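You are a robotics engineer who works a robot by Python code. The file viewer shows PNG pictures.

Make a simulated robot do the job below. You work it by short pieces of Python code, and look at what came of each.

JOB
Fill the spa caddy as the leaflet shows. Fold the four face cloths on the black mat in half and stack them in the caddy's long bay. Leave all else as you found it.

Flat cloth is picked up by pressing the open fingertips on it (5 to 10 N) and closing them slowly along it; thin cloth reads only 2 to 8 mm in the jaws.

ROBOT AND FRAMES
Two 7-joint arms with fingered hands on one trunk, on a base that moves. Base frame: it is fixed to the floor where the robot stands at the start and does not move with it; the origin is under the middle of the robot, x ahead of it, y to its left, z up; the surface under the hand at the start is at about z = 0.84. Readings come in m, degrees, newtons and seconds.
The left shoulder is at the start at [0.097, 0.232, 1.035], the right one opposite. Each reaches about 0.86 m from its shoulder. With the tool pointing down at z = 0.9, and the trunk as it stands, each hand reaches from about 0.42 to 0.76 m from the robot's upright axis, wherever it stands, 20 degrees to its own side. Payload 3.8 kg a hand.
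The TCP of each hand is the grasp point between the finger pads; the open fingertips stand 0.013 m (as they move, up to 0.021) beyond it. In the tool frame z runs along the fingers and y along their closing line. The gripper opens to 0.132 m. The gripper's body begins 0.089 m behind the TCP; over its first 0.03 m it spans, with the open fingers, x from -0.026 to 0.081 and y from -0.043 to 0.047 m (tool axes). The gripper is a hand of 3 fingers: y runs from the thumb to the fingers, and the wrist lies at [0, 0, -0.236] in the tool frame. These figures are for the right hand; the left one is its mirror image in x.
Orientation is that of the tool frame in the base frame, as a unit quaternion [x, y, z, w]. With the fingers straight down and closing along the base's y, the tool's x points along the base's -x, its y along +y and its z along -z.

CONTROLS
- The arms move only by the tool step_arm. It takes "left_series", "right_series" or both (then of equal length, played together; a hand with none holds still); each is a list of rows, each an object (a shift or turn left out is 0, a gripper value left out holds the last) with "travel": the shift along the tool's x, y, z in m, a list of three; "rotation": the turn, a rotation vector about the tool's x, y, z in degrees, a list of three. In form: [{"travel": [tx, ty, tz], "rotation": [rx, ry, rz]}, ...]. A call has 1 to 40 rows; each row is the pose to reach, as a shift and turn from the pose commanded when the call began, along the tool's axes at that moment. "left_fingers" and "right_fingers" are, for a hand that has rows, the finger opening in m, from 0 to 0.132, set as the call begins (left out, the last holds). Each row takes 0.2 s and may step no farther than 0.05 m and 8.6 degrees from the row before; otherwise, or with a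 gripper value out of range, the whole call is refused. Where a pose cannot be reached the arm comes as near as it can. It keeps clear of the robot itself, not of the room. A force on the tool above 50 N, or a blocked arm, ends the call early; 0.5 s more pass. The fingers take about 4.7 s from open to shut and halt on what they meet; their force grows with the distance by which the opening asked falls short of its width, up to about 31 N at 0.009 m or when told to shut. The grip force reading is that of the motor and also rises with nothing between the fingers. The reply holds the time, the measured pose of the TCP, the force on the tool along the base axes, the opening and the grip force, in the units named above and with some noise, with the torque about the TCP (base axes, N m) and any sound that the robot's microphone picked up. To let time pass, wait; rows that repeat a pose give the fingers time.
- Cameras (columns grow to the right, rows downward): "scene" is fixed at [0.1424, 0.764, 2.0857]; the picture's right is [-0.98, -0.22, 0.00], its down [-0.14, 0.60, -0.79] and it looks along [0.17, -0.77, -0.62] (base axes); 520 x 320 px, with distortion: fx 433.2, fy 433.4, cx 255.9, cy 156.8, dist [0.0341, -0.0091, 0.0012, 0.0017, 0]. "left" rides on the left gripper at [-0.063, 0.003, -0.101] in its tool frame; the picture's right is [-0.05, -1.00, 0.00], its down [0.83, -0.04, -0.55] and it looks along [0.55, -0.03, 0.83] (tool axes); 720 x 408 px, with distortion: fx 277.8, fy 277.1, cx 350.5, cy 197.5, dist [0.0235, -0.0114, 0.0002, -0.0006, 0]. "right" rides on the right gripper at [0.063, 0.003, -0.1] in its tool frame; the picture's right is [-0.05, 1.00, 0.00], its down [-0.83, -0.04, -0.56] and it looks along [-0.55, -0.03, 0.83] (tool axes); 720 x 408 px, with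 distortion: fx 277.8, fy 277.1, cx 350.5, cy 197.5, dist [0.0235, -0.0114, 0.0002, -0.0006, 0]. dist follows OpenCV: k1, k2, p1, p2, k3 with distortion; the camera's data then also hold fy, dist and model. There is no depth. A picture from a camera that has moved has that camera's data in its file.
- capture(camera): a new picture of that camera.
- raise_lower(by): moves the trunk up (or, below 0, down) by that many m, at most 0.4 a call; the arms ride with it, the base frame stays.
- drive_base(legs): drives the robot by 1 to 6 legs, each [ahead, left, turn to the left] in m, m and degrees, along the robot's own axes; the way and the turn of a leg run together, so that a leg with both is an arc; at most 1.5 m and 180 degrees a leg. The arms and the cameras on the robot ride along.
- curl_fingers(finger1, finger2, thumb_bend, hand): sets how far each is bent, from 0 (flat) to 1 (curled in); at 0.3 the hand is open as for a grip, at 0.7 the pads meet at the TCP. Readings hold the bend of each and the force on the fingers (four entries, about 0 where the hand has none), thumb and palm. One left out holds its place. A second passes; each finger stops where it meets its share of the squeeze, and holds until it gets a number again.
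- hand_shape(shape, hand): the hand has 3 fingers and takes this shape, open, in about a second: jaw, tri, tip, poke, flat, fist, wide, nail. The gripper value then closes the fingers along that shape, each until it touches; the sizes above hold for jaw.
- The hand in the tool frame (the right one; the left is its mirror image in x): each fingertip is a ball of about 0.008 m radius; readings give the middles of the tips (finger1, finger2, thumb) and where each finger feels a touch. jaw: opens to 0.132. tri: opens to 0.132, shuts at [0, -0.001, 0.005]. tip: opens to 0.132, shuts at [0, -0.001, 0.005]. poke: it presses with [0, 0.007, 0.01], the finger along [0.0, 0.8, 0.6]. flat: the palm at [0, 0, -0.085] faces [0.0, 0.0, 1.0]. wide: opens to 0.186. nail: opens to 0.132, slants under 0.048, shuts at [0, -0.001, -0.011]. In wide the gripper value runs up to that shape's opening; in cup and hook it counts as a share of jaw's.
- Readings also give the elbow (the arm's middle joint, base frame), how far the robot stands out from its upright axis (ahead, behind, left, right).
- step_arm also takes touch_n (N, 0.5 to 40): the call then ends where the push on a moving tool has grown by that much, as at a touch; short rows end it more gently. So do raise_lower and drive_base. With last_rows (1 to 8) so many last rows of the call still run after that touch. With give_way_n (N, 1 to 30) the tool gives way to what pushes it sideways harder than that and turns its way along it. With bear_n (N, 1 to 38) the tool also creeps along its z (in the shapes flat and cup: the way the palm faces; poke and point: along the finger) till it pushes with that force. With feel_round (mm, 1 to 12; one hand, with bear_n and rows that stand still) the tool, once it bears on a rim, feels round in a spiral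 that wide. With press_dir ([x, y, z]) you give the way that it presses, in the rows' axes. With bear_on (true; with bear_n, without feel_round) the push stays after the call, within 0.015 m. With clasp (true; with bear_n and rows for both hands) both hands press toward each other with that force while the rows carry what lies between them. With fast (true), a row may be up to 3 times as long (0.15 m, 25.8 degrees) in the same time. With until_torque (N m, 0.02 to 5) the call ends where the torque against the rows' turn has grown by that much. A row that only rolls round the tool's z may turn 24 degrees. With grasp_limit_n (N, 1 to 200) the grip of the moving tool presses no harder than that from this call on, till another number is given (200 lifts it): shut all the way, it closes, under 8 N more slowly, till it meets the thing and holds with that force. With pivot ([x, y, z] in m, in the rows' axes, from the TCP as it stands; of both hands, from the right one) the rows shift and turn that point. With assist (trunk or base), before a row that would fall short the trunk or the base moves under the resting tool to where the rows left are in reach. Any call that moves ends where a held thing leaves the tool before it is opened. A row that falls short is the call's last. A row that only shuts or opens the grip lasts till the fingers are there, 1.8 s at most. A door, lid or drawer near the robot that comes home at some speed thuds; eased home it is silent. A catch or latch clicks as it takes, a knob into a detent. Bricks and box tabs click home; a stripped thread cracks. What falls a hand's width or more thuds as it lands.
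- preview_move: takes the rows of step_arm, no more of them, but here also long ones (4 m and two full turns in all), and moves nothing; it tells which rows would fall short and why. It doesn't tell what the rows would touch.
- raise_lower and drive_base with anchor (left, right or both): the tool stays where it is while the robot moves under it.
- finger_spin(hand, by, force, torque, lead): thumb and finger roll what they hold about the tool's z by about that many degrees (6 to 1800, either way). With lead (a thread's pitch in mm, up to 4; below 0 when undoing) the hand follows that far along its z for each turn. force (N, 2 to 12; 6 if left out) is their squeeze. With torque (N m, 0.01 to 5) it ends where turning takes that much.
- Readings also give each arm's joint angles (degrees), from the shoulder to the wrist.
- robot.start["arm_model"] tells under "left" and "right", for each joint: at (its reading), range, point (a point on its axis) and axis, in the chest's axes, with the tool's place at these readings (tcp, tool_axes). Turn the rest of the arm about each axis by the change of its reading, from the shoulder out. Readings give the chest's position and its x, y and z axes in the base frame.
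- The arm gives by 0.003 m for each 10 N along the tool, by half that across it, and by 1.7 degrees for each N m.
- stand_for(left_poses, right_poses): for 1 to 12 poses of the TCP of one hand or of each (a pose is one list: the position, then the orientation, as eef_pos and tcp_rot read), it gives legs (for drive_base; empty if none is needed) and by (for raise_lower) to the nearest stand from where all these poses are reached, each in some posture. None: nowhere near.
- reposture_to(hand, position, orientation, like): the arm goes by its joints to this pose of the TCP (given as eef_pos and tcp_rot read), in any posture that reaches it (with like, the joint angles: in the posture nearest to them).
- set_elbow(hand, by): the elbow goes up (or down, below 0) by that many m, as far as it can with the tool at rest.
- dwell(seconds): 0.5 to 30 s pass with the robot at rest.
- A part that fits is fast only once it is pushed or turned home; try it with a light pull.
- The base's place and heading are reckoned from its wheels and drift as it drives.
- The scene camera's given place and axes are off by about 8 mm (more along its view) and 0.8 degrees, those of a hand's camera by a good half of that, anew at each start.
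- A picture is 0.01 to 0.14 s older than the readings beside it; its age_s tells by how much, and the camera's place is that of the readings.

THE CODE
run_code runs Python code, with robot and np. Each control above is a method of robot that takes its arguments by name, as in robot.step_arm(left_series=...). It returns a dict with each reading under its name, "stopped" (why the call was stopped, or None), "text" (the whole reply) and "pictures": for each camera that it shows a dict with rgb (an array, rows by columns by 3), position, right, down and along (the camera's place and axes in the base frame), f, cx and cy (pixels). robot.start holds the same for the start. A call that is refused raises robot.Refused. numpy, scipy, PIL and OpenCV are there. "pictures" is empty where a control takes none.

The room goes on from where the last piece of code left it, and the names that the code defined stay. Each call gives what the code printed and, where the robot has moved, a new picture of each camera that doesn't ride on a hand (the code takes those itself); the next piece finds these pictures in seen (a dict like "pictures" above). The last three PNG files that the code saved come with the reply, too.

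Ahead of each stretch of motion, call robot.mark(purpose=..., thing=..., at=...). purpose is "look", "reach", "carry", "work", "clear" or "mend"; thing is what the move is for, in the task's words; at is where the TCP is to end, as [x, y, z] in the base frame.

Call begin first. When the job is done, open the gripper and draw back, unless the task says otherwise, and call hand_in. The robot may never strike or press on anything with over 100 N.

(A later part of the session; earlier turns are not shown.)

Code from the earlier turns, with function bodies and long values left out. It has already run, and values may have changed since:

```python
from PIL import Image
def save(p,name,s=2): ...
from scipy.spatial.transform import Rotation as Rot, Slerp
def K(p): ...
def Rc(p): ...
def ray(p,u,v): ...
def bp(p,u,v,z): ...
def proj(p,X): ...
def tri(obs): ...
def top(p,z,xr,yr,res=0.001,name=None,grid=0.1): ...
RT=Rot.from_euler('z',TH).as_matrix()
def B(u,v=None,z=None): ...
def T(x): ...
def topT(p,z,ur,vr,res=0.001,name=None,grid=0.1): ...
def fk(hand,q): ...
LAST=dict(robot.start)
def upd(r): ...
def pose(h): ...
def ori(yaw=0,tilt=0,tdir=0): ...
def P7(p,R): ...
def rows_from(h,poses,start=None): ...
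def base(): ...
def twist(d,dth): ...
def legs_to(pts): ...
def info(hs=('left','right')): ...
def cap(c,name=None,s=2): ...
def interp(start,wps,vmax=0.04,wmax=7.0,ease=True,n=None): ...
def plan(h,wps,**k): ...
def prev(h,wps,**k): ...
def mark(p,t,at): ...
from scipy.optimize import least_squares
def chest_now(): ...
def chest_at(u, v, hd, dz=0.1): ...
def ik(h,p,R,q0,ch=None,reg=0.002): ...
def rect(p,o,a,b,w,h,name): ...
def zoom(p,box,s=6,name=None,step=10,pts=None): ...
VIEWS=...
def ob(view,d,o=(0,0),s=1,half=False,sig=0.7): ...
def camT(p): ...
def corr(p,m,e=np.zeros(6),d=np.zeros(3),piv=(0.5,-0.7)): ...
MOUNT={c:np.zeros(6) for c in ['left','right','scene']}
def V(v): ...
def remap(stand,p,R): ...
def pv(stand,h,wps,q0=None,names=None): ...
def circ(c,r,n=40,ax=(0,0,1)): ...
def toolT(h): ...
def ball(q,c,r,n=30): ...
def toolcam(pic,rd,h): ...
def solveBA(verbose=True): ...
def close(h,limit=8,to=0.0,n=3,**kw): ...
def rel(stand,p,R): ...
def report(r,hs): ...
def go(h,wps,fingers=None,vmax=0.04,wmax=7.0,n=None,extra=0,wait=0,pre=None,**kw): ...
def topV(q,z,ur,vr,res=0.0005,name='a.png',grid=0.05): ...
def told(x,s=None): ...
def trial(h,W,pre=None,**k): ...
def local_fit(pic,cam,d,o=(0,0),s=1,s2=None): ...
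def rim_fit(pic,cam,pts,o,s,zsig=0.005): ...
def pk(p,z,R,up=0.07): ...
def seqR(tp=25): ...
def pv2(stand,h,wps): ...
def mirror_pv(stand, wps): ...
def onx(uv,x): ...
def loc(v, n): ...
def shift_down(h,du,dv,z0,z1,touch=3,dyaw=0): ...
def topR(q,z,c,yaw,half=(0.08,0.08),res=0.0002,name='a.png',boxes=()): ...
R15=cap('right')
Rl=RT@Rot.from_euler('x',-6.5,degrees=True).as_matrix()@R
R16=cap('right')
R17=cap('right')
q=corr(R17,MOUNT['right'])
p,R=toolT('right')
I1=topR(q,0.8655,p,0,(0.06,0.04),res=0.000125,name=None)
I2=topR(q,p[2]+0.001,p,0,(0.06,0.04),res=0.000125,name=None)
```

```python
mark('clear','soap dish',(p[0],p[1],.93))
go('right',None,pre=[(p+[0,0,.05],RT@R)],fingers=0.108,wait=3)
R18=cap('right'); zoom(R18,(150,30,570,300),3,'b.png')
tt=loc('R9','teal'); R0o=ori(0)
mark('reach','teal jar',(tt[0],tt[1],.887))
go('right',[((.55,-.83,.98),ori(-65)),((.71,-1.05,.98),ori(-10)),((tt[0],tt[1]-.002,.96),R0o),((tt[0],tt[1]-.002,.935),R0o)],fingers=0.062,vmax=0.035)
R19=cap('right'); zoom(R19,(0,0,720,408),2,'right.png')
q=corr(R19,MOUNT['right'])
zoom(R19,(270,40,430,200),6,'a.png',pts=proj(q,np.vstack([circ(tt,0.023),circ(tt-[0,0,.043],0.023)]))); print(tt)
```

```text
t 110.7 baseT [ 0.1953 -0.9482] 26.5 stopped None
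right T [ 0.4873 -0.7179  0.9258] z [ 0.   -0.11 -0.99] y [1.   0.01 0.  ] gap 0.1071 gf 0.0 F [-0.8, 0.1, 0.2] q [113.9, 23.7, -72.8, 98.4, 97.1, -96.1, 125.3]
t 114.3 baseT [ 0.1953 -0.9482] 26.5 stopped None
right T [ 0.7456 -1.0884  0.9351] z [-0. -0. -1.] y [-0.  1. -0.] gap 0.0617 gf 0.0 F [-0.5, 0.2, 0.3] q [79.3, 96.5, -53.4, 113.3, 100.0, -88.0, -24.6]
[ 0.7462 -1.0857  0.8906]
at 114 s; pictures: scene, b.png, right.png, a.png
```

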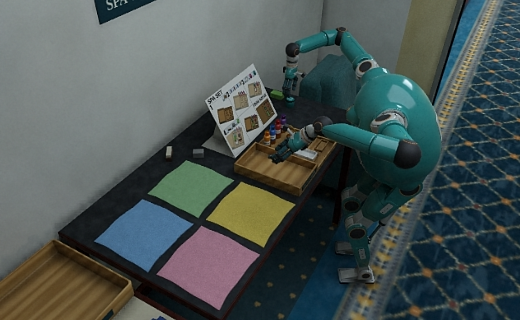

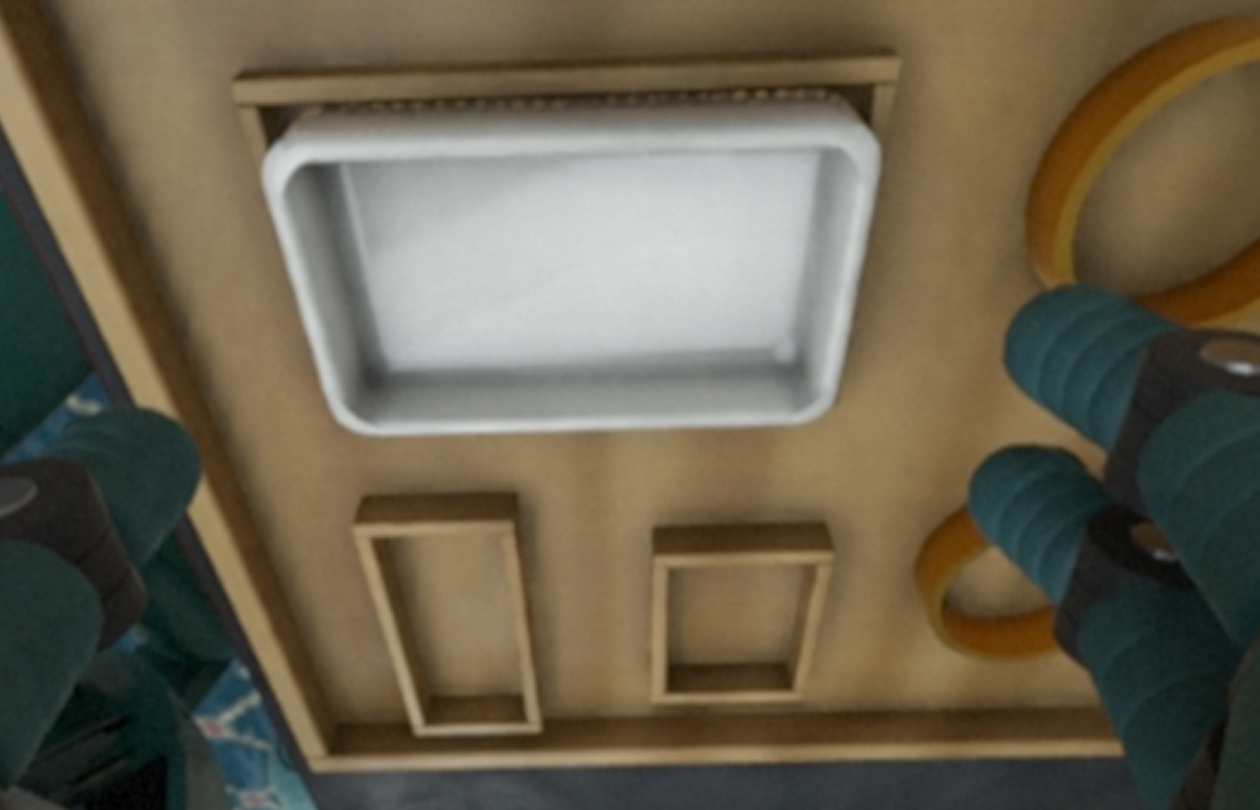

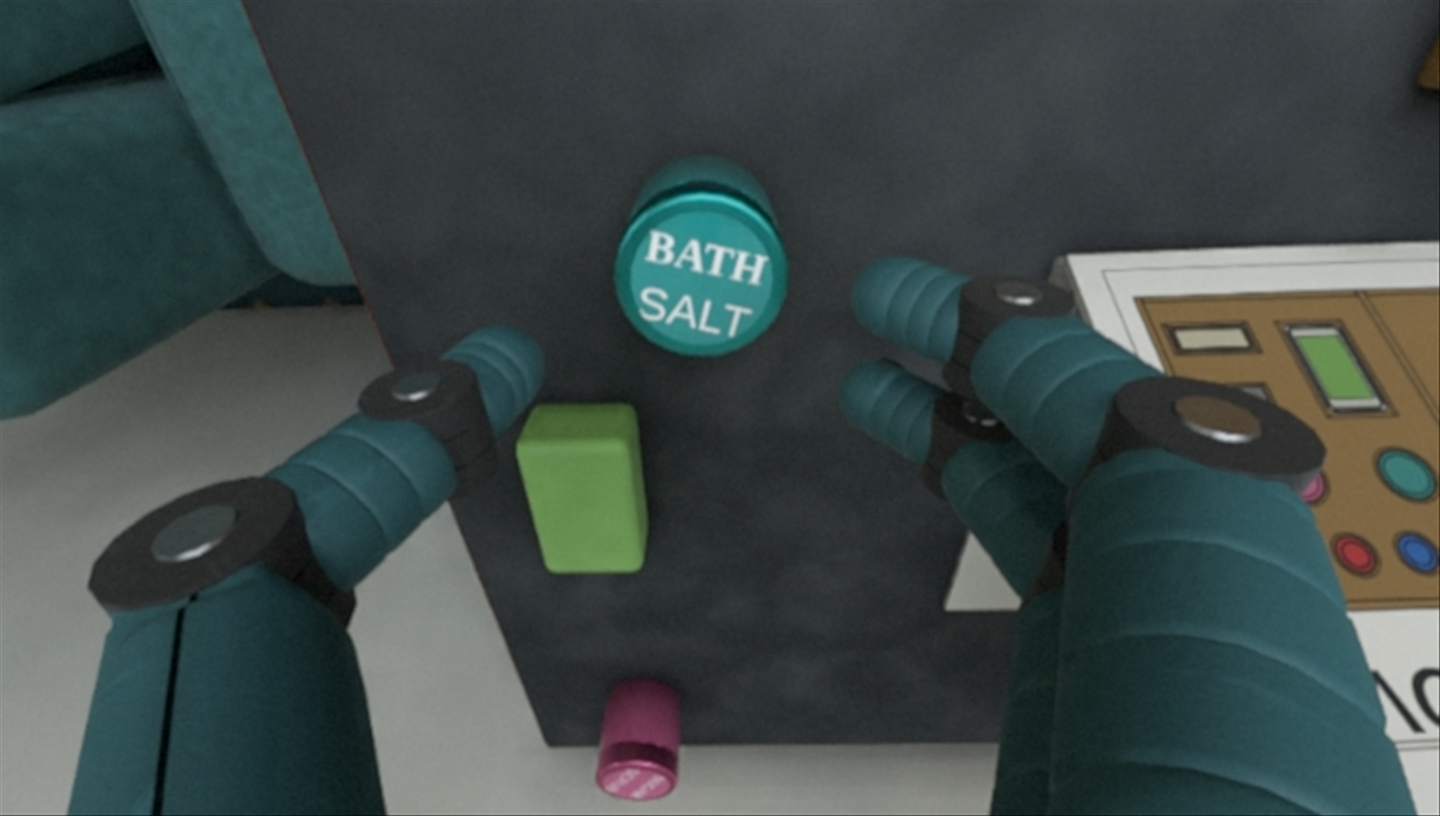

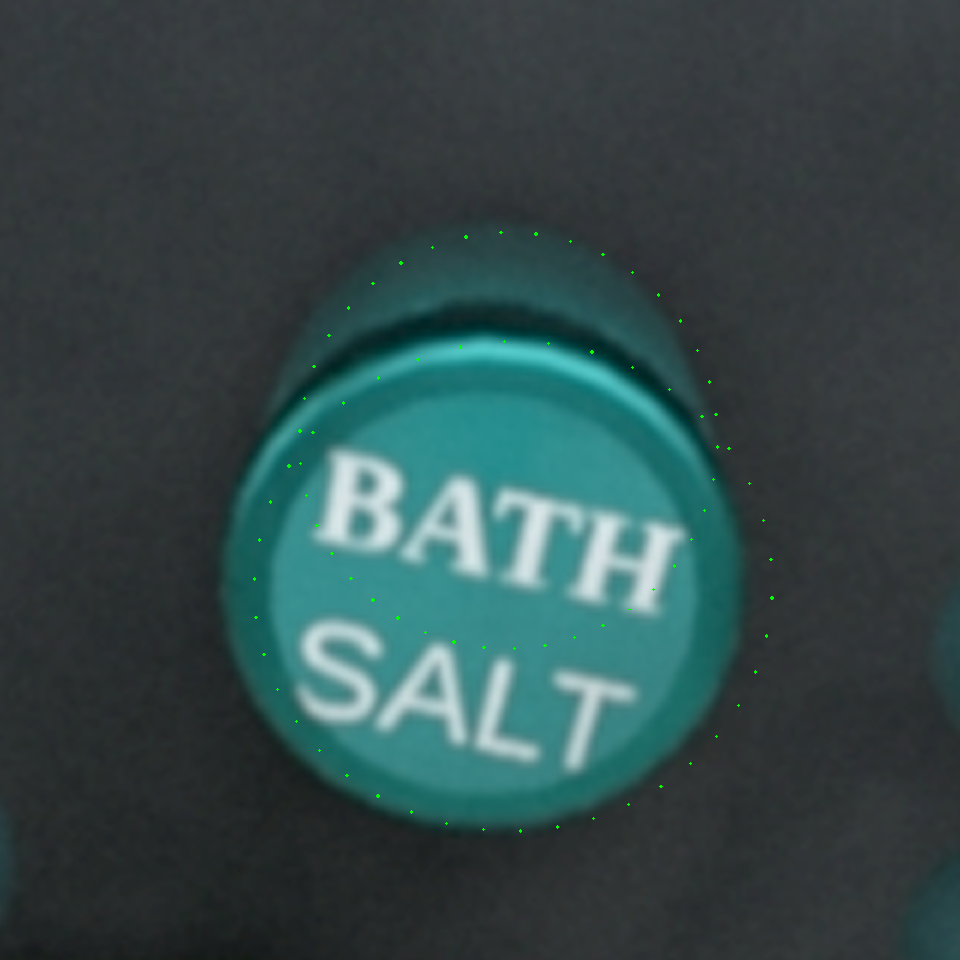

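```python
b=bp(q,270+483/6,40+588/6,tt[2]); print(b)
VIEWS['R19']=(R19,'right',3); ob('R19',dict(teal=(701,276),pink=(637,781),lBR=(1063,255),plateRR=(944,611),tRR=(547,746)),s=2,sig=0.8)
g=np.array([b[0]-.0005,b[1],.887])
go('right',[(g,R0o)],fingers=0.056,vmax=0.016)
close('right',9,n=1); print(LAST.get('right_touch')); GR=toolT('right'); R20=cap('right')
j1=loc('R5','j1'); print(j1)
mark('carry','teal jar',(j1[0],j1[1],.897))
go('right',[((.735,-1.075,.945),R0o),((.60,-.93,.965),R0o),((.585,-.78,.965),R0o),((j1[0]-.002,j1[1]-.003,.955),R0o),((j1[0],j1[1],.918),R0o)],vmax=0.032)
R21=cap('right'); zoom(R21,(0,0,720,408),2,'right.png')
q=corr(R21,MOUNT['right']); p,R=toolT('right')
off=GR[1].T@(np.array([b[0],b[1],tt[2]-.043])-GR[0]); bot=p+R@off; print(bot)
zoom(R21,(270,70,430,250),6,'a.png',pts=proj(q,np.vstack([circ(j1,0.028),circ(bot,0.023),circ(bot+[0,0,.043],0.023)])))
```

```text
[ 0.7442 -1.0883  0.8906]
t 115.8 baseT [ 0.1953 -0.9482] 26.5 stopped None
right T [ 0.7438 -1.0875  0.8877] z [ 0. -0. -1.] y [ 0.  1. -0.] gap 0.0559 gf 0.0 F [-0.3, 0.1, 0.1] q [74.2, 95.2, -55.5, 114.8, 95.3, -81.6, -23.4]
t 117.3 baseT [ 0.1953 -0.9482] 26.5 stopped None
right T [ 0.7436 -1.0876  0.8876] z [ 0. -0. -1.] y [ 0.  1. -0.] gap 0.0395 gf 7.1 F [-0.5, 0.1, 0.2] q [74.2, 95.2, -55.5, 114.8, 95.3, -81.5, -23.4]
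   tips [[0.0124, 0.027, 0.0046], [-0.0123, 0.0277, 0.0044], [0.0002, -0.028, 0.0042]] [2.6, 3.2, 0.1, 0.1, 6.0, 0.0]
[[0.0098, 0.0207, 0.0043], [-0.0087, 0.0229, 0.0052], [0.0003, -0.0215, 0.0041]]
[ 0.5966 -0.7061  0.8675]
t 121.3 baseT [ 0.1953 -0.9482] 26.5 stopped None
right T [ 0.5963 -0.7061  0.9187] z [-0.  0. -1.] y [0. 1. 0.] gap 0.0386 gf 8.5 F [-0.8, 0.2, -0.9] q [105.8, 30.8, -66.4, 89.9, 88.2, -96.3, 18.0]
[ 0.5965 -0.7066  0.8787]
at 121 s; pictures: scene, right.png, a.png
```

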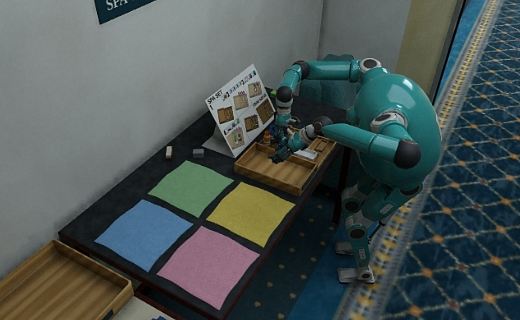

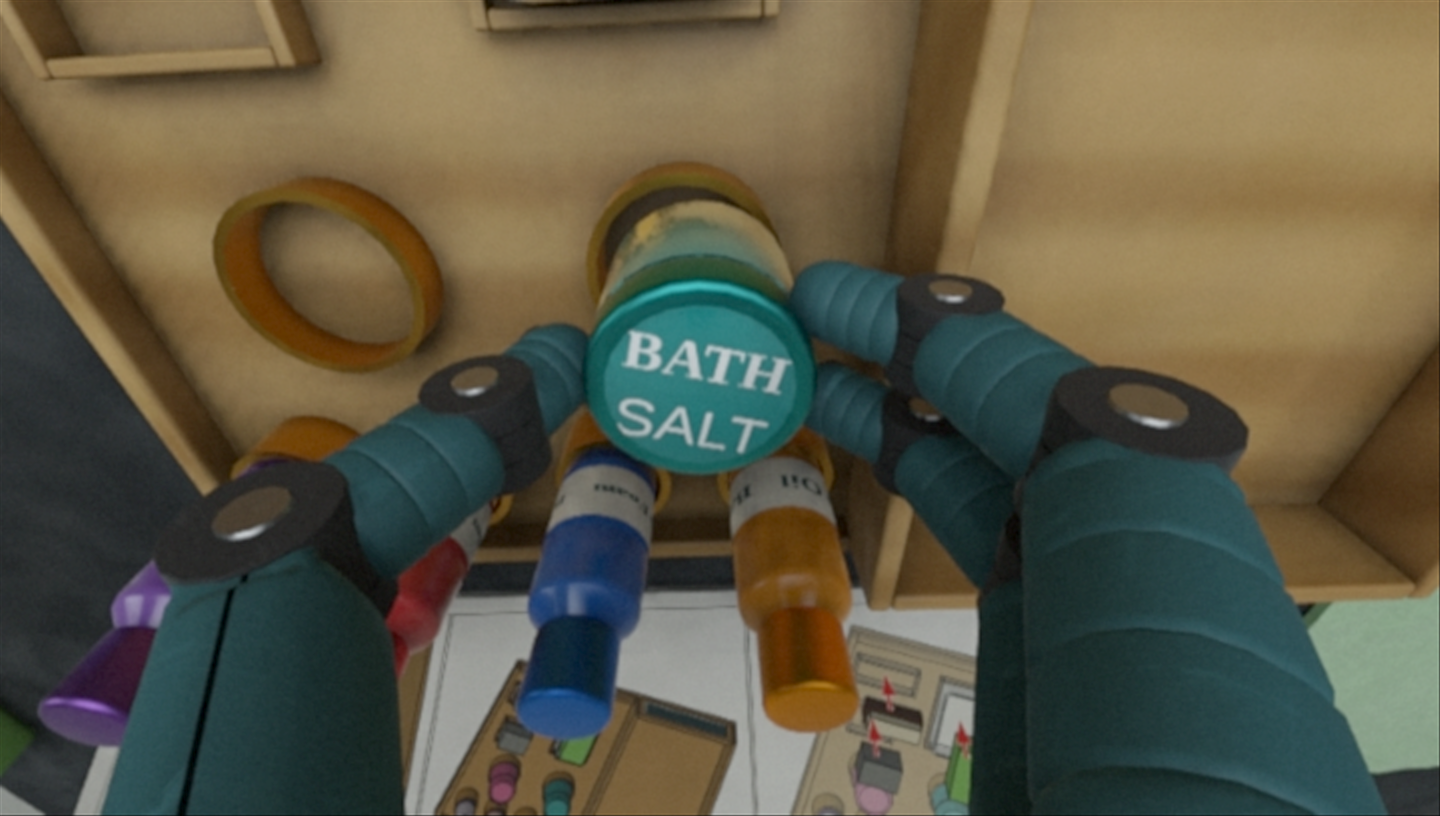

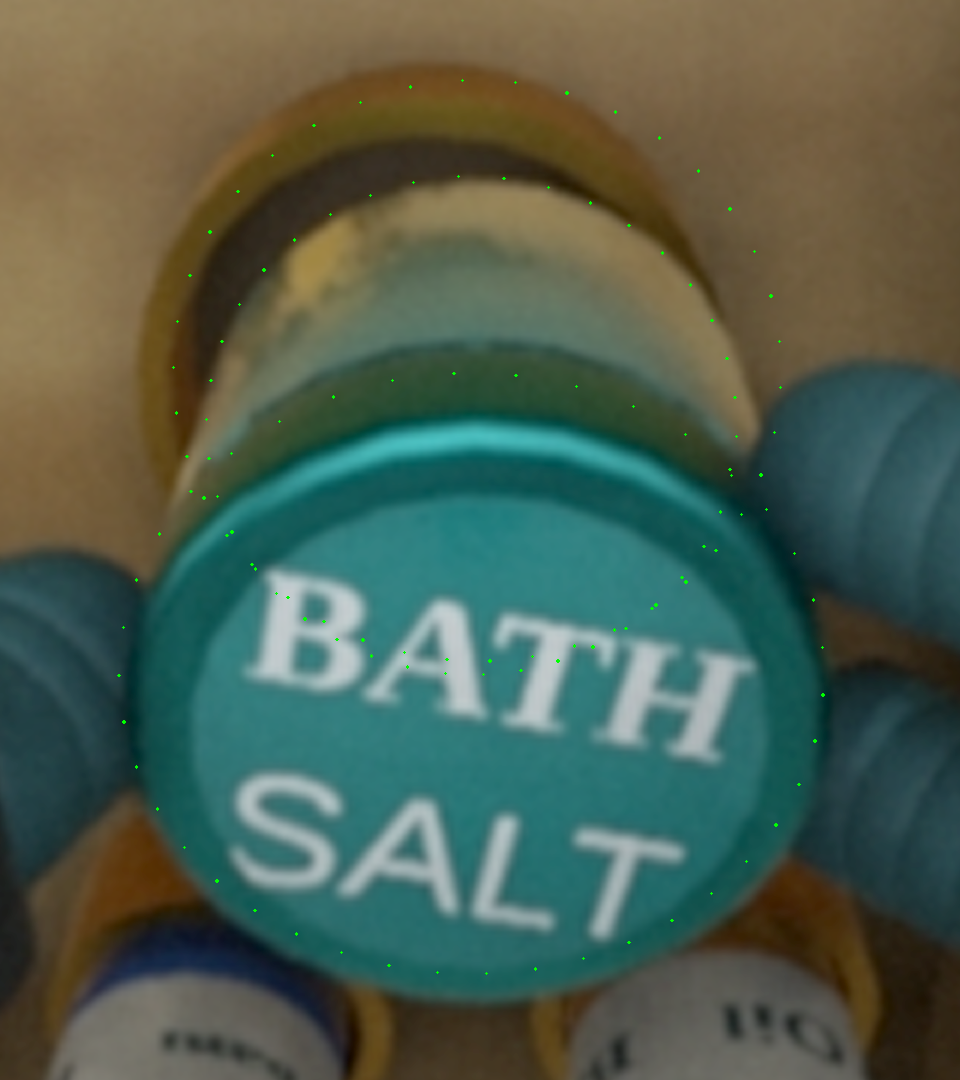

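```python
def circ_fit(q,z,L,o,s,r=None):
    X=np.array([bp(q,o[0]+a_/s,o[1]+b_/s,z)[:2] for a_,b_ in L])
    f=least_squares(lambda x:np.append(np.linalg.norm(X-x[:2],axis=1)-x[2],0 if r is None else (x[2]-r)*5),[*X.mean(0),r or 0.02]); print(f.x,(f.fun*1000).round(1)); return f.x
c2o=circ_fit(q,0.8675,[(213,245),(240,205),(290,190),(350,206),(405,260),(422,310),(400,355),(350,371),(290,352),(235,300)],(0,0),2)
c1=circ_fit(q,0.8675,[(138,380),(165,260),(260,150),(350,112),(440,102),(560,130),(650,195),(155,470)],(270,70),6,r=c2o[2])
c1i=circ_fit(q,0.8675,[(172,380),(200,265),(290,175),(360,147),(440,138),(540,160),(600,195)],(270,70),6,r=c2o[2]-0.003)
cb=circ_fit(q,bot[2],[(215,365),(260,280),(330,218),(410,185),(480,179),(560,190),(640,230),(700,290)],(270,70),6,r=0.0225)
Image.fromarray(np.hstack([np.array(zoom(R20,(270,70,430,250),5)),np.array(zoom(R21,(270,70,430,250),5))])).save('a.png')
```

```text
[ 0.5966 -0.8113  0.0266] [ 0.6 -0.7 -0.   0.8 -0.2 -0.2 -0.5  0.6  0.2 -0.6  0. ]
[ 0.5966 -0.7106  0.0266] [ 0.2 -0.1 -0.1 -0.2 -0.1  0.2  0.4  0.4  0.1]
[ 0.5965 -0.7104  0.0236] [ 0.2  0.2 -0.1 -0.2 -0.1  0.1  0.3  0.1]
[ 0.596  -0.7064  0.0225] [ 0.4  0.1 -0.1 -0.1 -0.3 -0.   0.1  0.4  0.1]
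at 121 s; pictures: a.png
```

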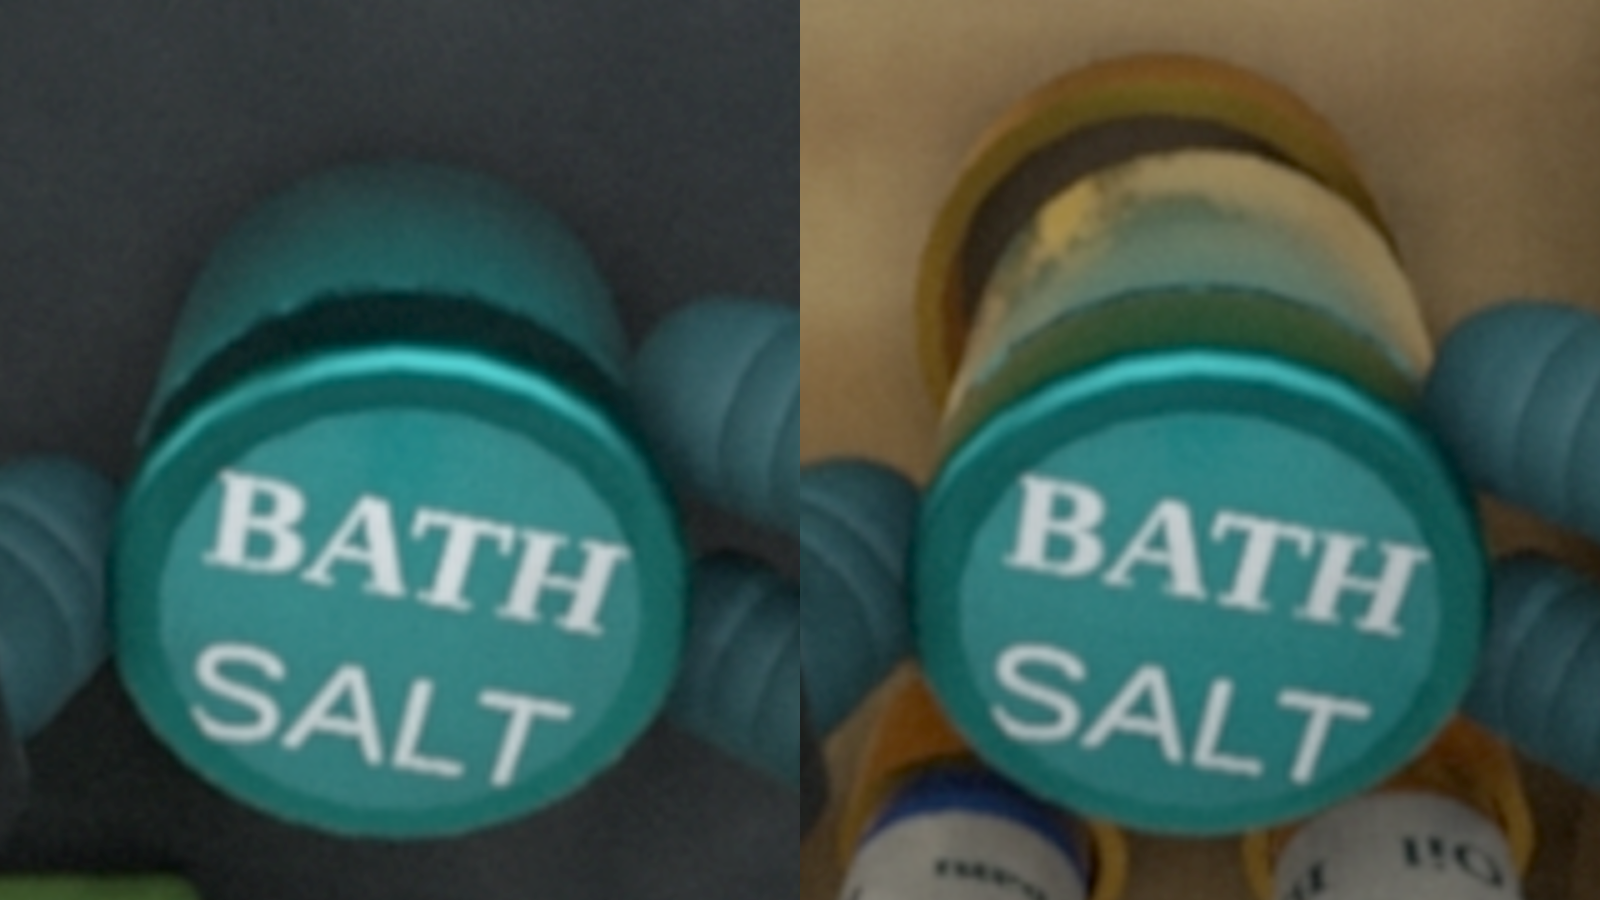

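```python
shift_down('right',.0006,-.0041,.915,.890)
R22=cap('right'); zoom(R22,(270,70,430,250),5,'a.png')
```

```text
t 123.5 baseT [ 0.1953 -0.9482] 26.5 stopped stopped in row 8 (right hand): the force on the tool changed by as much as was asked; the commanded pose now lies on the row's line, as far along as the tool got
right T [ 0.5967 -0.7104  0.8979] z [-0.  0. -1.] y [0. 1. 0.] gap 0.0386 gf 8.7 F [-1.0, 0.1, 0.6] q [104.3, 31.4, -68.4, 91.1, 87.1, -93.9, 18.2]
at 123 s; pictures: scene, a.png
```

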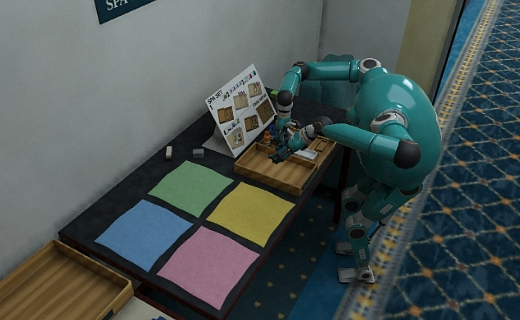

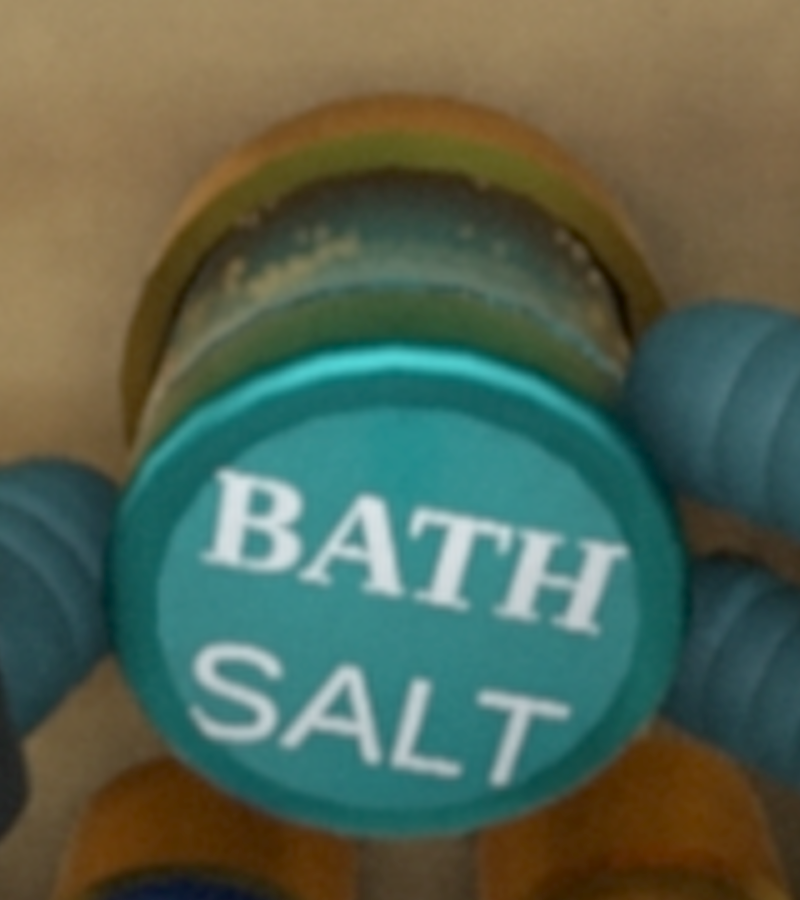

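```python
solveBA(False)
p,R=toolT('right'); tk=loc('R19','pink'); print(tk)
for tl in (24,28,32):
    Rk=ori(0,tl,0); zk=T(Rk[:,2]); g=np.array([tk[0]-0.002,tk[1],.886])
    W=[((.60,-.82,.985),ori(0,4,0)),((.66,-1.02,.985),ori(0,12,0)),((.80,-1.13,.975),ori(0,tl-4,0)),(g-0.08*zk,Rk),(g-0.05*zk,Rk)]
    t=trial('right',W+[(g,Rk),(g+[-.03,0,.06],Rk)],pre=[(p+[0,0,.05],R0o)],vmax=0.045); print(tl,t)
    if 'short' not in t: break
if 'short' not in t:
    mark('reach','pink jar',g)
    go('right',W,pre=[(p+[0,0,.05],R0o)],fingers=0.057,wait=2,vmax=0.04)
    R23=cap('right'); zoom(R23,(0,0,720,408),2,'right.png')
    q=corr(R23,MOUNT['right'])
    zoom(R23,(270,60,430,240),6,'a.png',pts=proj(q,np.vstack([circ(tk,0.0225),circ(tk-[0,0,.044],0.0225)])))
```

```text
[ 1.0426 -1.1355  0.8907]
24 every row is in reach
t 130.3 baseT [ 0.1953 -0.9482] 26.5 stopped None
right T [ 1.0219 -1.1355  0.9332] z [ 0.41  0.   -0.91] y [-0.01  1.   -0.  ] gap 0.0567 gf 0.1 F [-0.4, -0.1, 0.5] q [88.6, 77.6, -62.0, 61.1, 79.7, -71.0, -57.3]
at 130 s; pictures: scene, right.png, a.png
```

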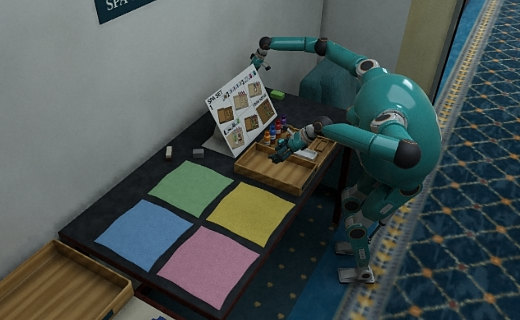

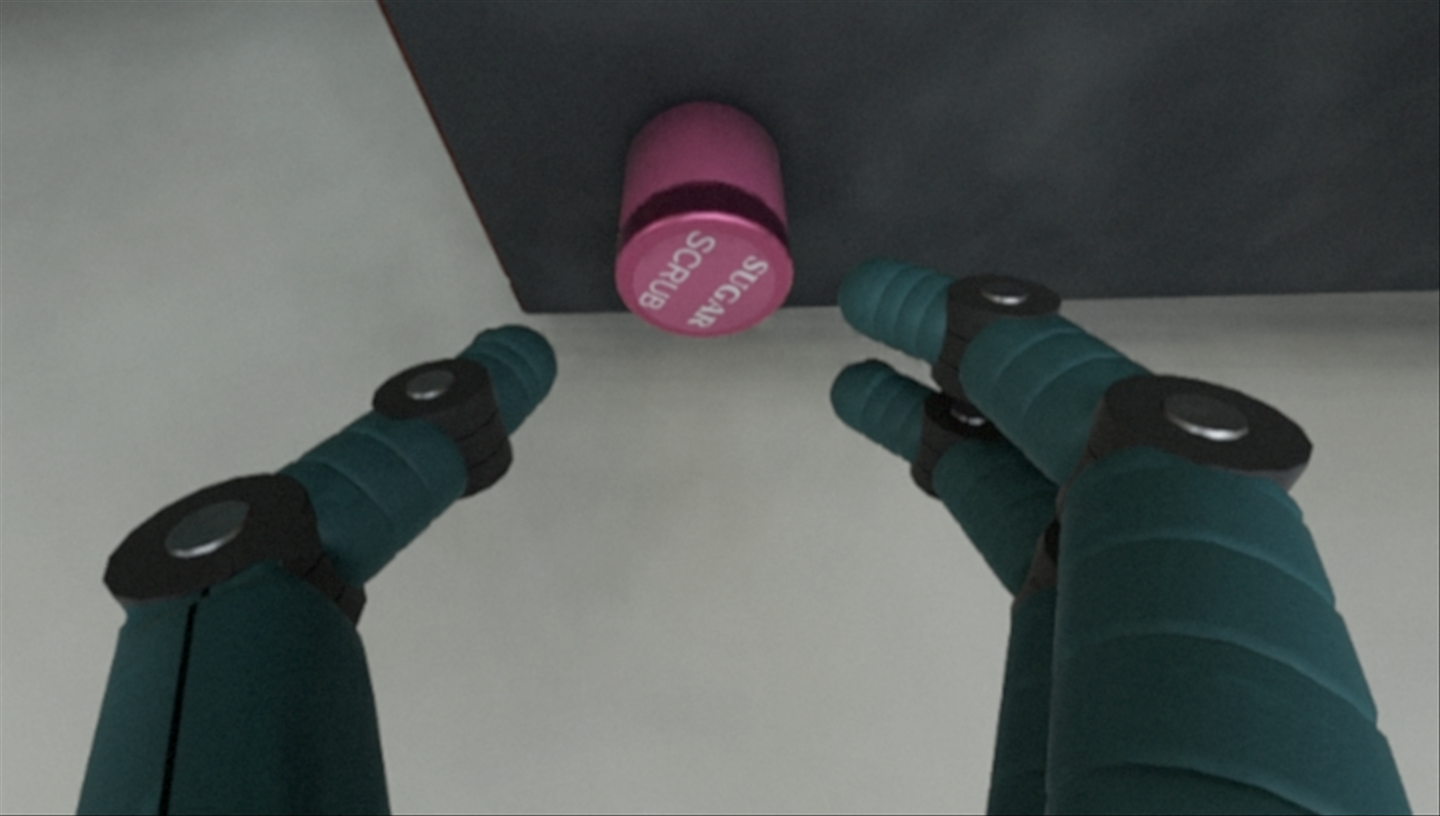

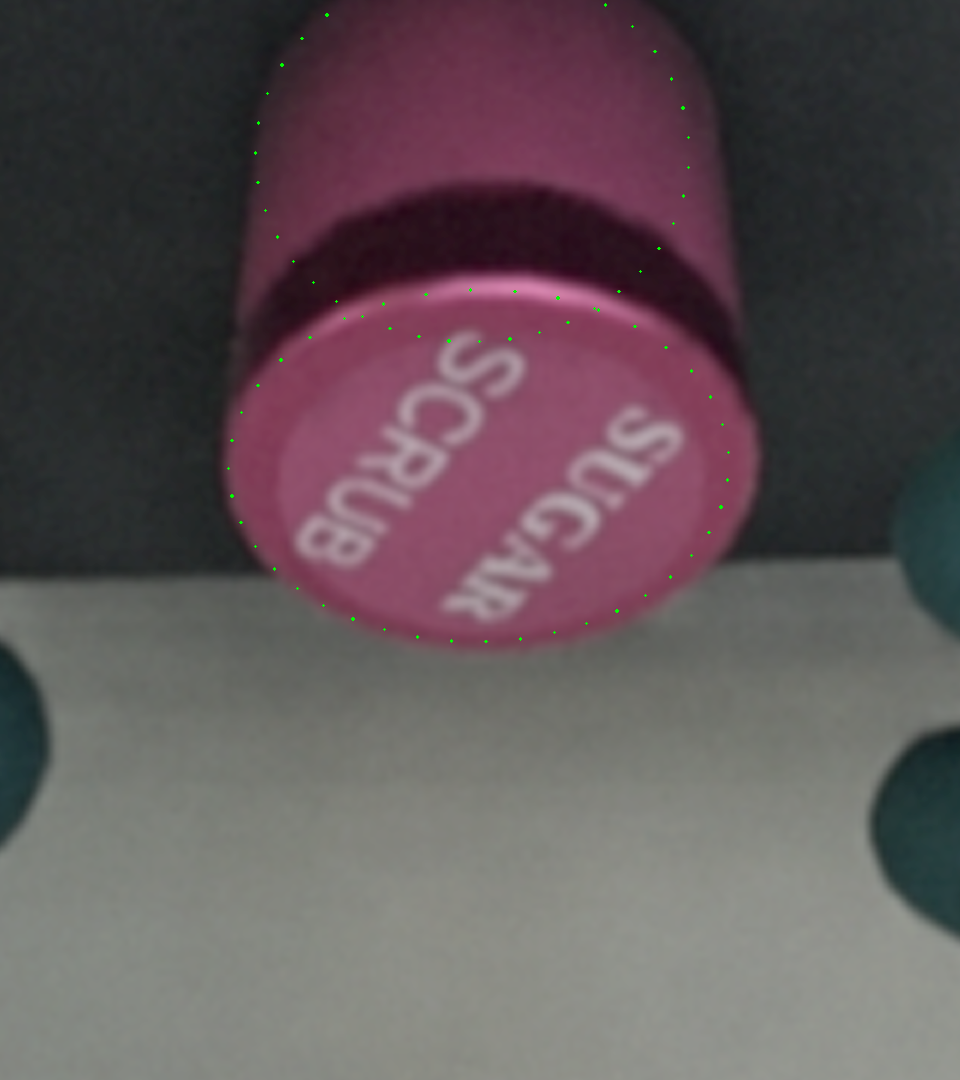

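```python
def cyl_fit(q,top_,bot_,o,s,c0,r=0.023,h=None):
    def res(x):
        rr=[]
        for L,z in [(top_,x[2]),(bot_,x[2]-x[3])]:
            for a_,b_ in L: rr.append(np.linalg.norm(bp(q,o[0]+a_/s,o[1]+b_/s,z)[:2]-x[:2])-r)
        return np.array(rr+[0 if h is None else (x[3]-h)])*1000
    f=least_squares(res,[*c0,0.044],x_scale=.001); print(f.x,f.fun.round(1)); return f.x
x=cyl_fit(q,[(222,470),(250,385),(350,305),(490,275),(620,300),(725,375),(761,455),(730,545),(620,625),(490,655),(350,625),(260,555)],[(490,-55),(380,-30),(600,-32),(300,20),(675,25)],(270,60),6,tk)
q19=corr(R19,MOUNT['right'])
cyl_fit(q19,[(221,585),(255,455),(360,365),(490,337),(620,370),(715,470),(744,590),(705,720),(600,805),(485,831),(350,795),(255,705)],[(490,222),(400,238),(580,240),(330,295),(660,305)],(270,40),6,tt)
zoom(R23,(270,30,430,190),6,'a.png',pts=proj(q,np.vstack([circ(x[:3],0.023),circ(x[:3]-[0,0,x[3]],0.023)])))
```

```text
[ 1.0379 -1.1343  0.8954  0.0434] [ 0.2  0.1  0.1  0.1 -0.2 -0.3  0.2 -0.  -0.3  0.4 -0.1 -0.4 -0.1 -0.3  0.2  0.2  0.3  0. ]
[ 0.7452 -1.0881  0.8922  0.0459] [ 0.1  0.3 -0.1 -0.2  0.  -0.2 -0.3  0.1 -0.1 -0.  -0.1  0.1 -0.2  0.   0.2 -0.4  0.5  0. ]
at 130 s; pictures: a.png
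```

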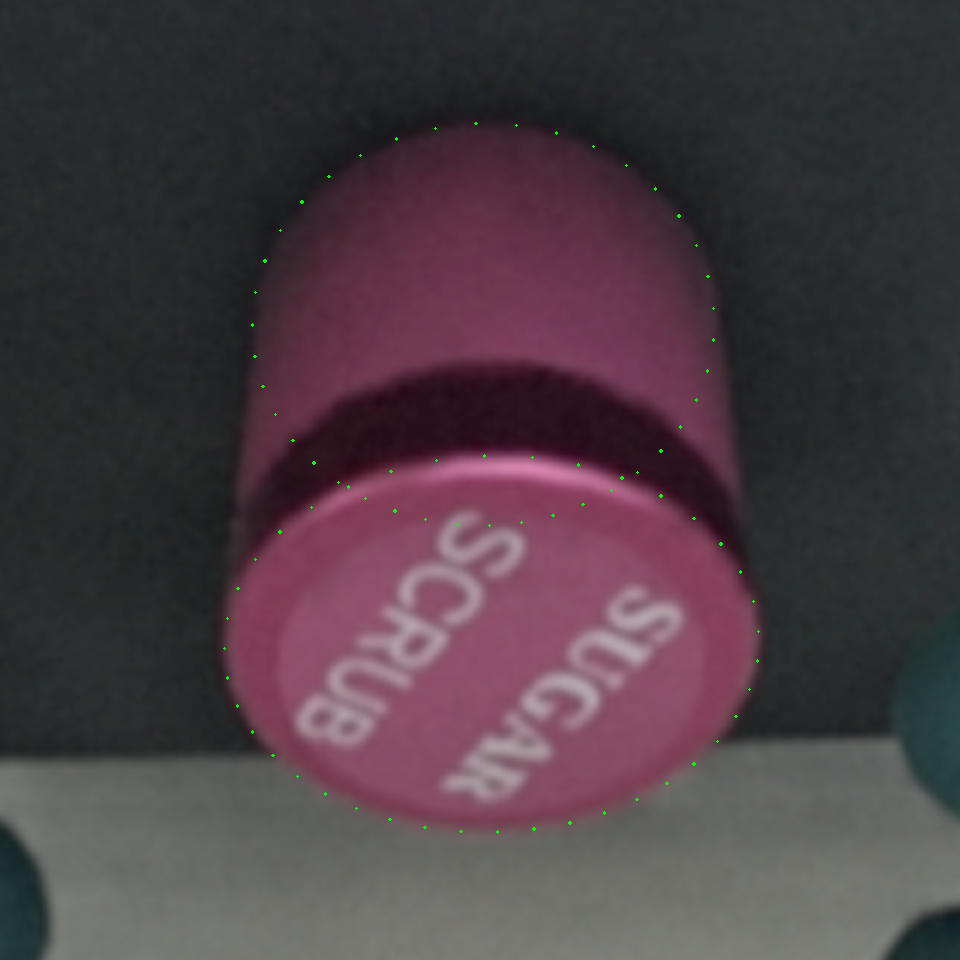

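```python
g=np.array([x[0]-0.002,x[1],.887]); kb=np.array([x[0],x[1],x[2]-0.045])
go('right',[(g,Rk)],vmax=0.016)
close('right',9,n=1); print(LAST.get('right_touch')); GR=toolT('right'); R24=cap('right')
j2=np.array([0.597,-0.811,0.8675])
W=[((1.01,-1.135,.95),Rk),((.78,-1.12,.965),Rk),((.63,-.97,.96),Rk),((.59,-.83,.955),Rk),((j2[0]-.003,j2[1],.94),Rk),((j2[0]-.002,j2[1],.915),Rk)]
t=trial('right',W+[((j2[0]-.002,j2[1],.893),Rk)],vmax=0.035); print(t)
if 'short' not in t:
    mark('carry','pink jar',(j2[0],j2[1],.893))
    go('right',W,vmax=0.035)
    R25=cap('right'); zoom(R25,(0,0,720,408),2,'right.png')
    q=corr(R25,MOUNT['right']); p,R=toolT('right')
    off=GR[1].T@(kb-GR[0]); bot=p+R@off; print(bot)
    zoom(R25,(270,40,430,240),6,'a.png',pts=proj(q,np.vstack([circ(j2,0.0266),circ(bot,0.023),circ(bot+[0,0,.045],0.023)])))
```

```text
t 131.7 baseT [ 0.1953 -0.9482] 26.5 stopped None
right T [ 1.0355 -1.1336  0.8872] z [ 0.41 -0.   -0.91] y [ 0.  1. -0.] gap 0.0567 gf 0.0 F [-0.8, 0.1, 0.4] q [85.5, 72.9, -62.1, 54.9, 78.7, -66.4, -58.8]
t 133.2 baseT [ 0.1953 -0.9482] 26.5 stopped None
right T [ 1.0354 -1.1341  0.8872] z [ 0.41 -0.   -0.91] y [ 0.  1. -0.] gap 0.0389 gf 9.0 F [-0.8, 0.0, 0.5] q [85.5, 72.9, -62.1, 55.0, 78.7, -66.4, -58.8]
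   tips [[0.0123, 0.0269, 0.0048], [-0.012, 0.0277, 0.0052], [-0.0004, -0.0276, 0.0045]] [3.5, 4.1, 0.0, 0.0, 7.7, 0.0]
[[0.0087, 0.0219, 0.006], [-0.009, 0.023, 0.0035], [-0.0001, -0.0223, 0.0037]]
right hand would fall short: row 15, 16 (row 15: joint 4, 6 at its end (1 is at the shoulder); short by 0.013 m and 1.0 degrees; another posture of the arm reaches the last pose; with assist the robot looks for a place from which the rows are in reach)
at 133 s; pictures: scene
```

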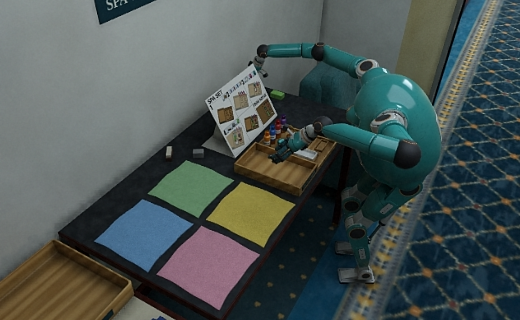

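```python
for az in (0,15,25):
    Rm_=ori(az,24,az)
    W=[((1.01,-1.135,.95),Rk),((.79,-1.10,.99),Rm_),((.69,-.94,1.005),Rm_),((.60,-.83,.995),ori(az/2,24,az/2)),((j2[0]-.004,j2[1],.95),Rk),((j2[0]-.002,j2[1],.917),Rk)]
    t=trial('right',W+[((j2[0]-.002,j2[1],.893),Rk)],vmax=0.035); print(t)
    if 'short' not in t: break
if 'short' not in t:
    mark('carry','pink jar',(j2[0],j2[1],.893))
    go('right',W,vmax=0.035)
    R25=cap('right'); zoom(R25,(0,0,720,408),2,'right.png')
    q=corr(R25,MOUNT['right']); p,R=toolT('right')
    off=GR[1].T@(kb-GR[0]); bot=p+R@off; print(bot)
    zoom(R25,(270,40,430,240),6,'a.png',pts=proj(q,np.vstack([circ(j2,0.0266),circ(bot,0.023),circ(bot+[0,0,.045],0.023)])))
```

```text
every row is in reach
t 138.1 baseT [ 0.1953 -0.9482] 26.5 stopped None
right T [ 0.5959 -0.8092  0.9172] z [ 0.4   0.   -0.92] y [0.01 1.   0.  ] gap 0.0389 gf 9.3 F [-0.7, 0.3, -0.6] q [115.6, 43.2, -82.9, 123.9, 77.5, -95.5, 42.5]
[ 0.5981 -0.8093  0.8804]
at 138 s; pictures: scene, right.png, a.png
```

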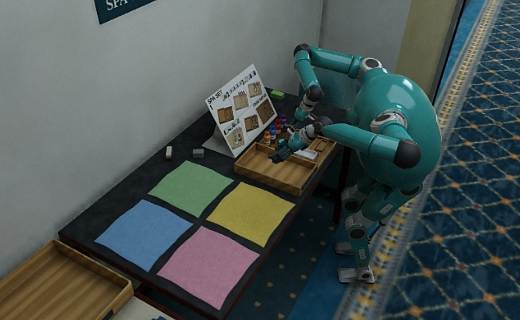

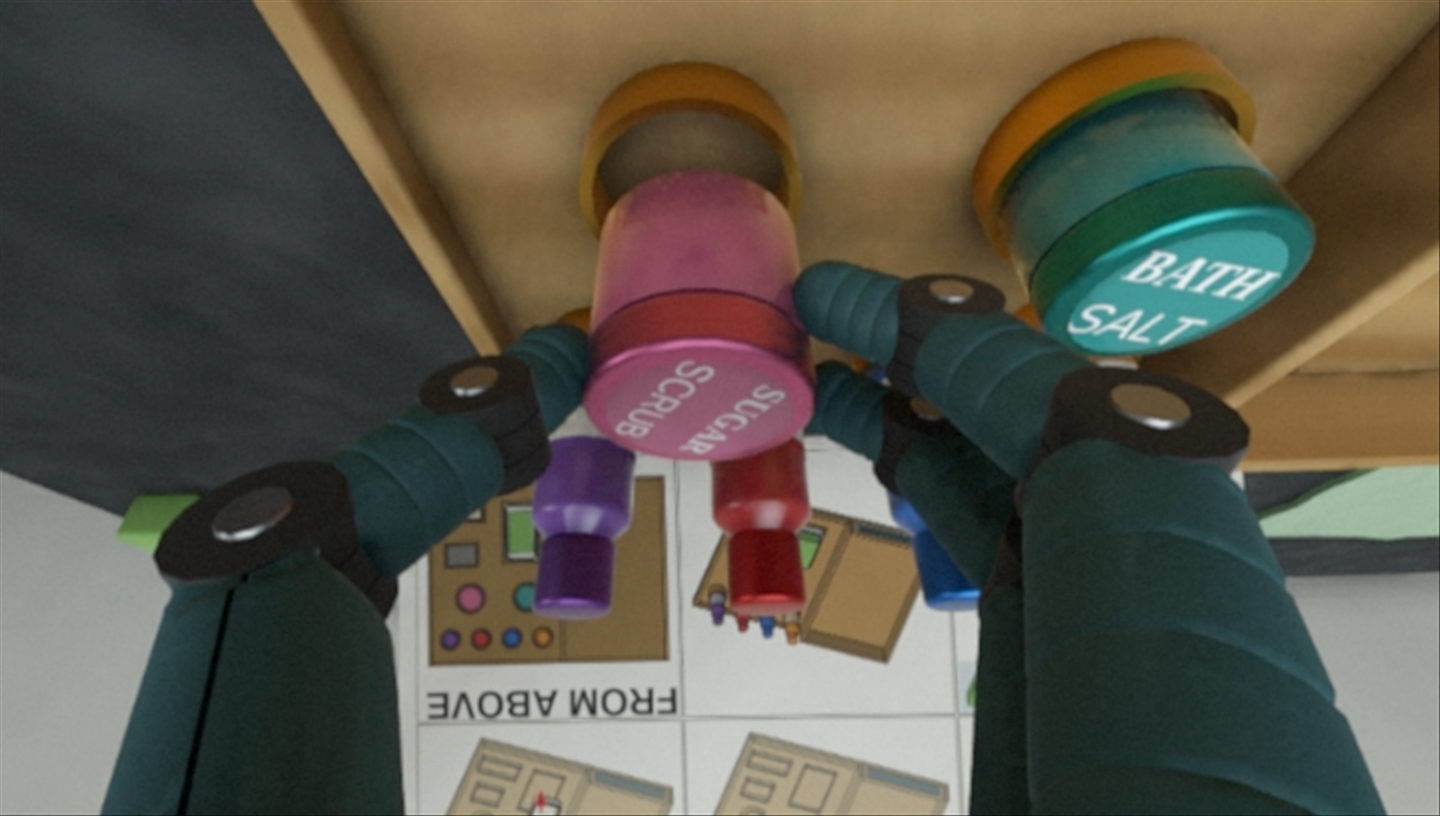

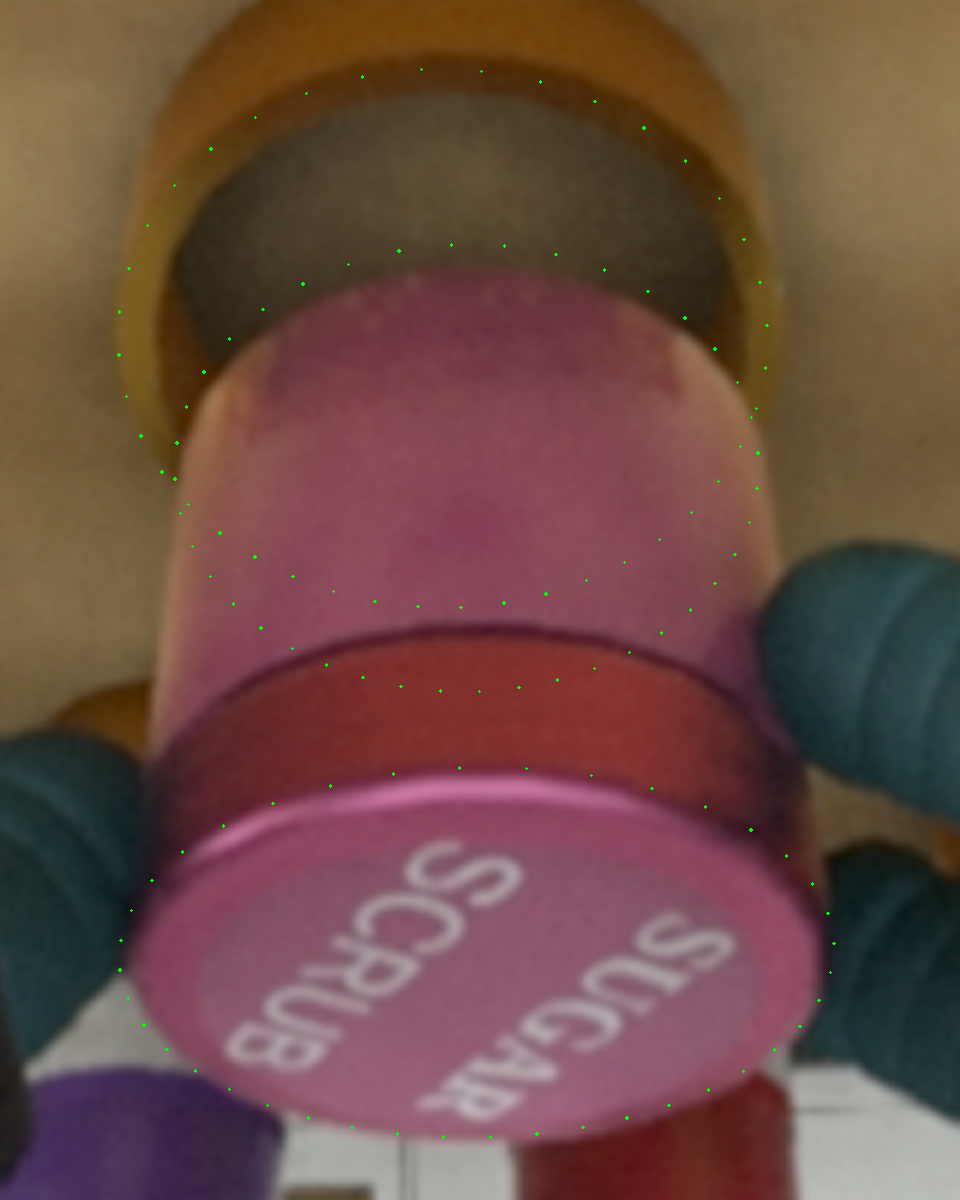

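```python
o=(270,40)
outer=[(113,330),(135,235),(200,145),(300,80),(450,53),(600,85),(700,155),(770,255),(785,330),(135,425)]
inner=[(155,340),(180,245),(250,160),(350,108),(450,92),(570,110),(660,165),(725,250),(745,330)]
def res(x): return np.array([np.linalg.norm(bp(q,o[0]+a_/6,o[1]+b_/6,x[2])[:2]-x[:2])-r for L,r in [(outer,0.0268),(inner,0.0236)] for a_,b_ in L])*1000
f=least_squares(res,j2,x_scale=.001); print(f.x,f.fun.round(1)); rg=f.x
xx=cyl_fit(q,[(130,960),(180,865),(300,800),(480,775),(650,797),(770,860),(825,950),(780,1040),(650,1112),(480,1140),(300,1112),(180,1045)],[(205,400),(260,335),(350,287),(470,267),(580,283),(680,335),(740,400)],o,6,bot+[0,0,.045]); print(p)
circ_fit(q,xx[2]-0.0434,[(205,400),(260,335),(350,287),(470,267),(580,283),(680,335),(740,400)],o,6,r=0.023)
```

```text
[ 0.5946 -0.8103  0.8697] [ 0.1 -0.1 -0.1 -0.1 -0.2 -0.3 -0.5 -0.1  0.1  0.   0.1 -0.1  0.   0.1  0.3  0.5  0.3  0.1  0.1]
[ 0.6003 -0.8093  0.9242  0.0446] [ 0.   0.2  0.4  0.1 -0.  -0.4 -0.2 -0.2  0.2  0.6 -0.3 -0.6  0.   0.1 -0.  -0.1 -0.1 -0.   0.3  0. ]
[ 0.5959 -0.8092  0.9172]
[ 0.5995 -0.8092  0.023 ] [-0.   0.1  0.  -0.  -0.1 -0.1  0.1  0. ]
at 138 s; pictures: none, as the robot has not moved
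```

```python
shift_down('right',-.0043,-.0011,.9135,.888)
R26=cap('right'); zoom(R26,(270,40,430,240),5,'a.png')
```

```text
t 140.3 baseT [ 0.1953 -0.9481] 26.5 stopped stopped in row 9 (right hand): the force on the tool changed by as much as was asked; the commanded pose now lies on the row's line, as far along as the tool got
right T [ 0.5925 -0.8102  0.8937] z [ 0.41  0.   -0.91] y [0.   1.   0.01] gap 0.0391 gf 8.9 F [-0.2, 0.3, 0.2] q [113.3, 41.9, -84.9, 124.5, 73.7, -94.9, 44.5]
at 140 s; pictures: scene, a.png
```

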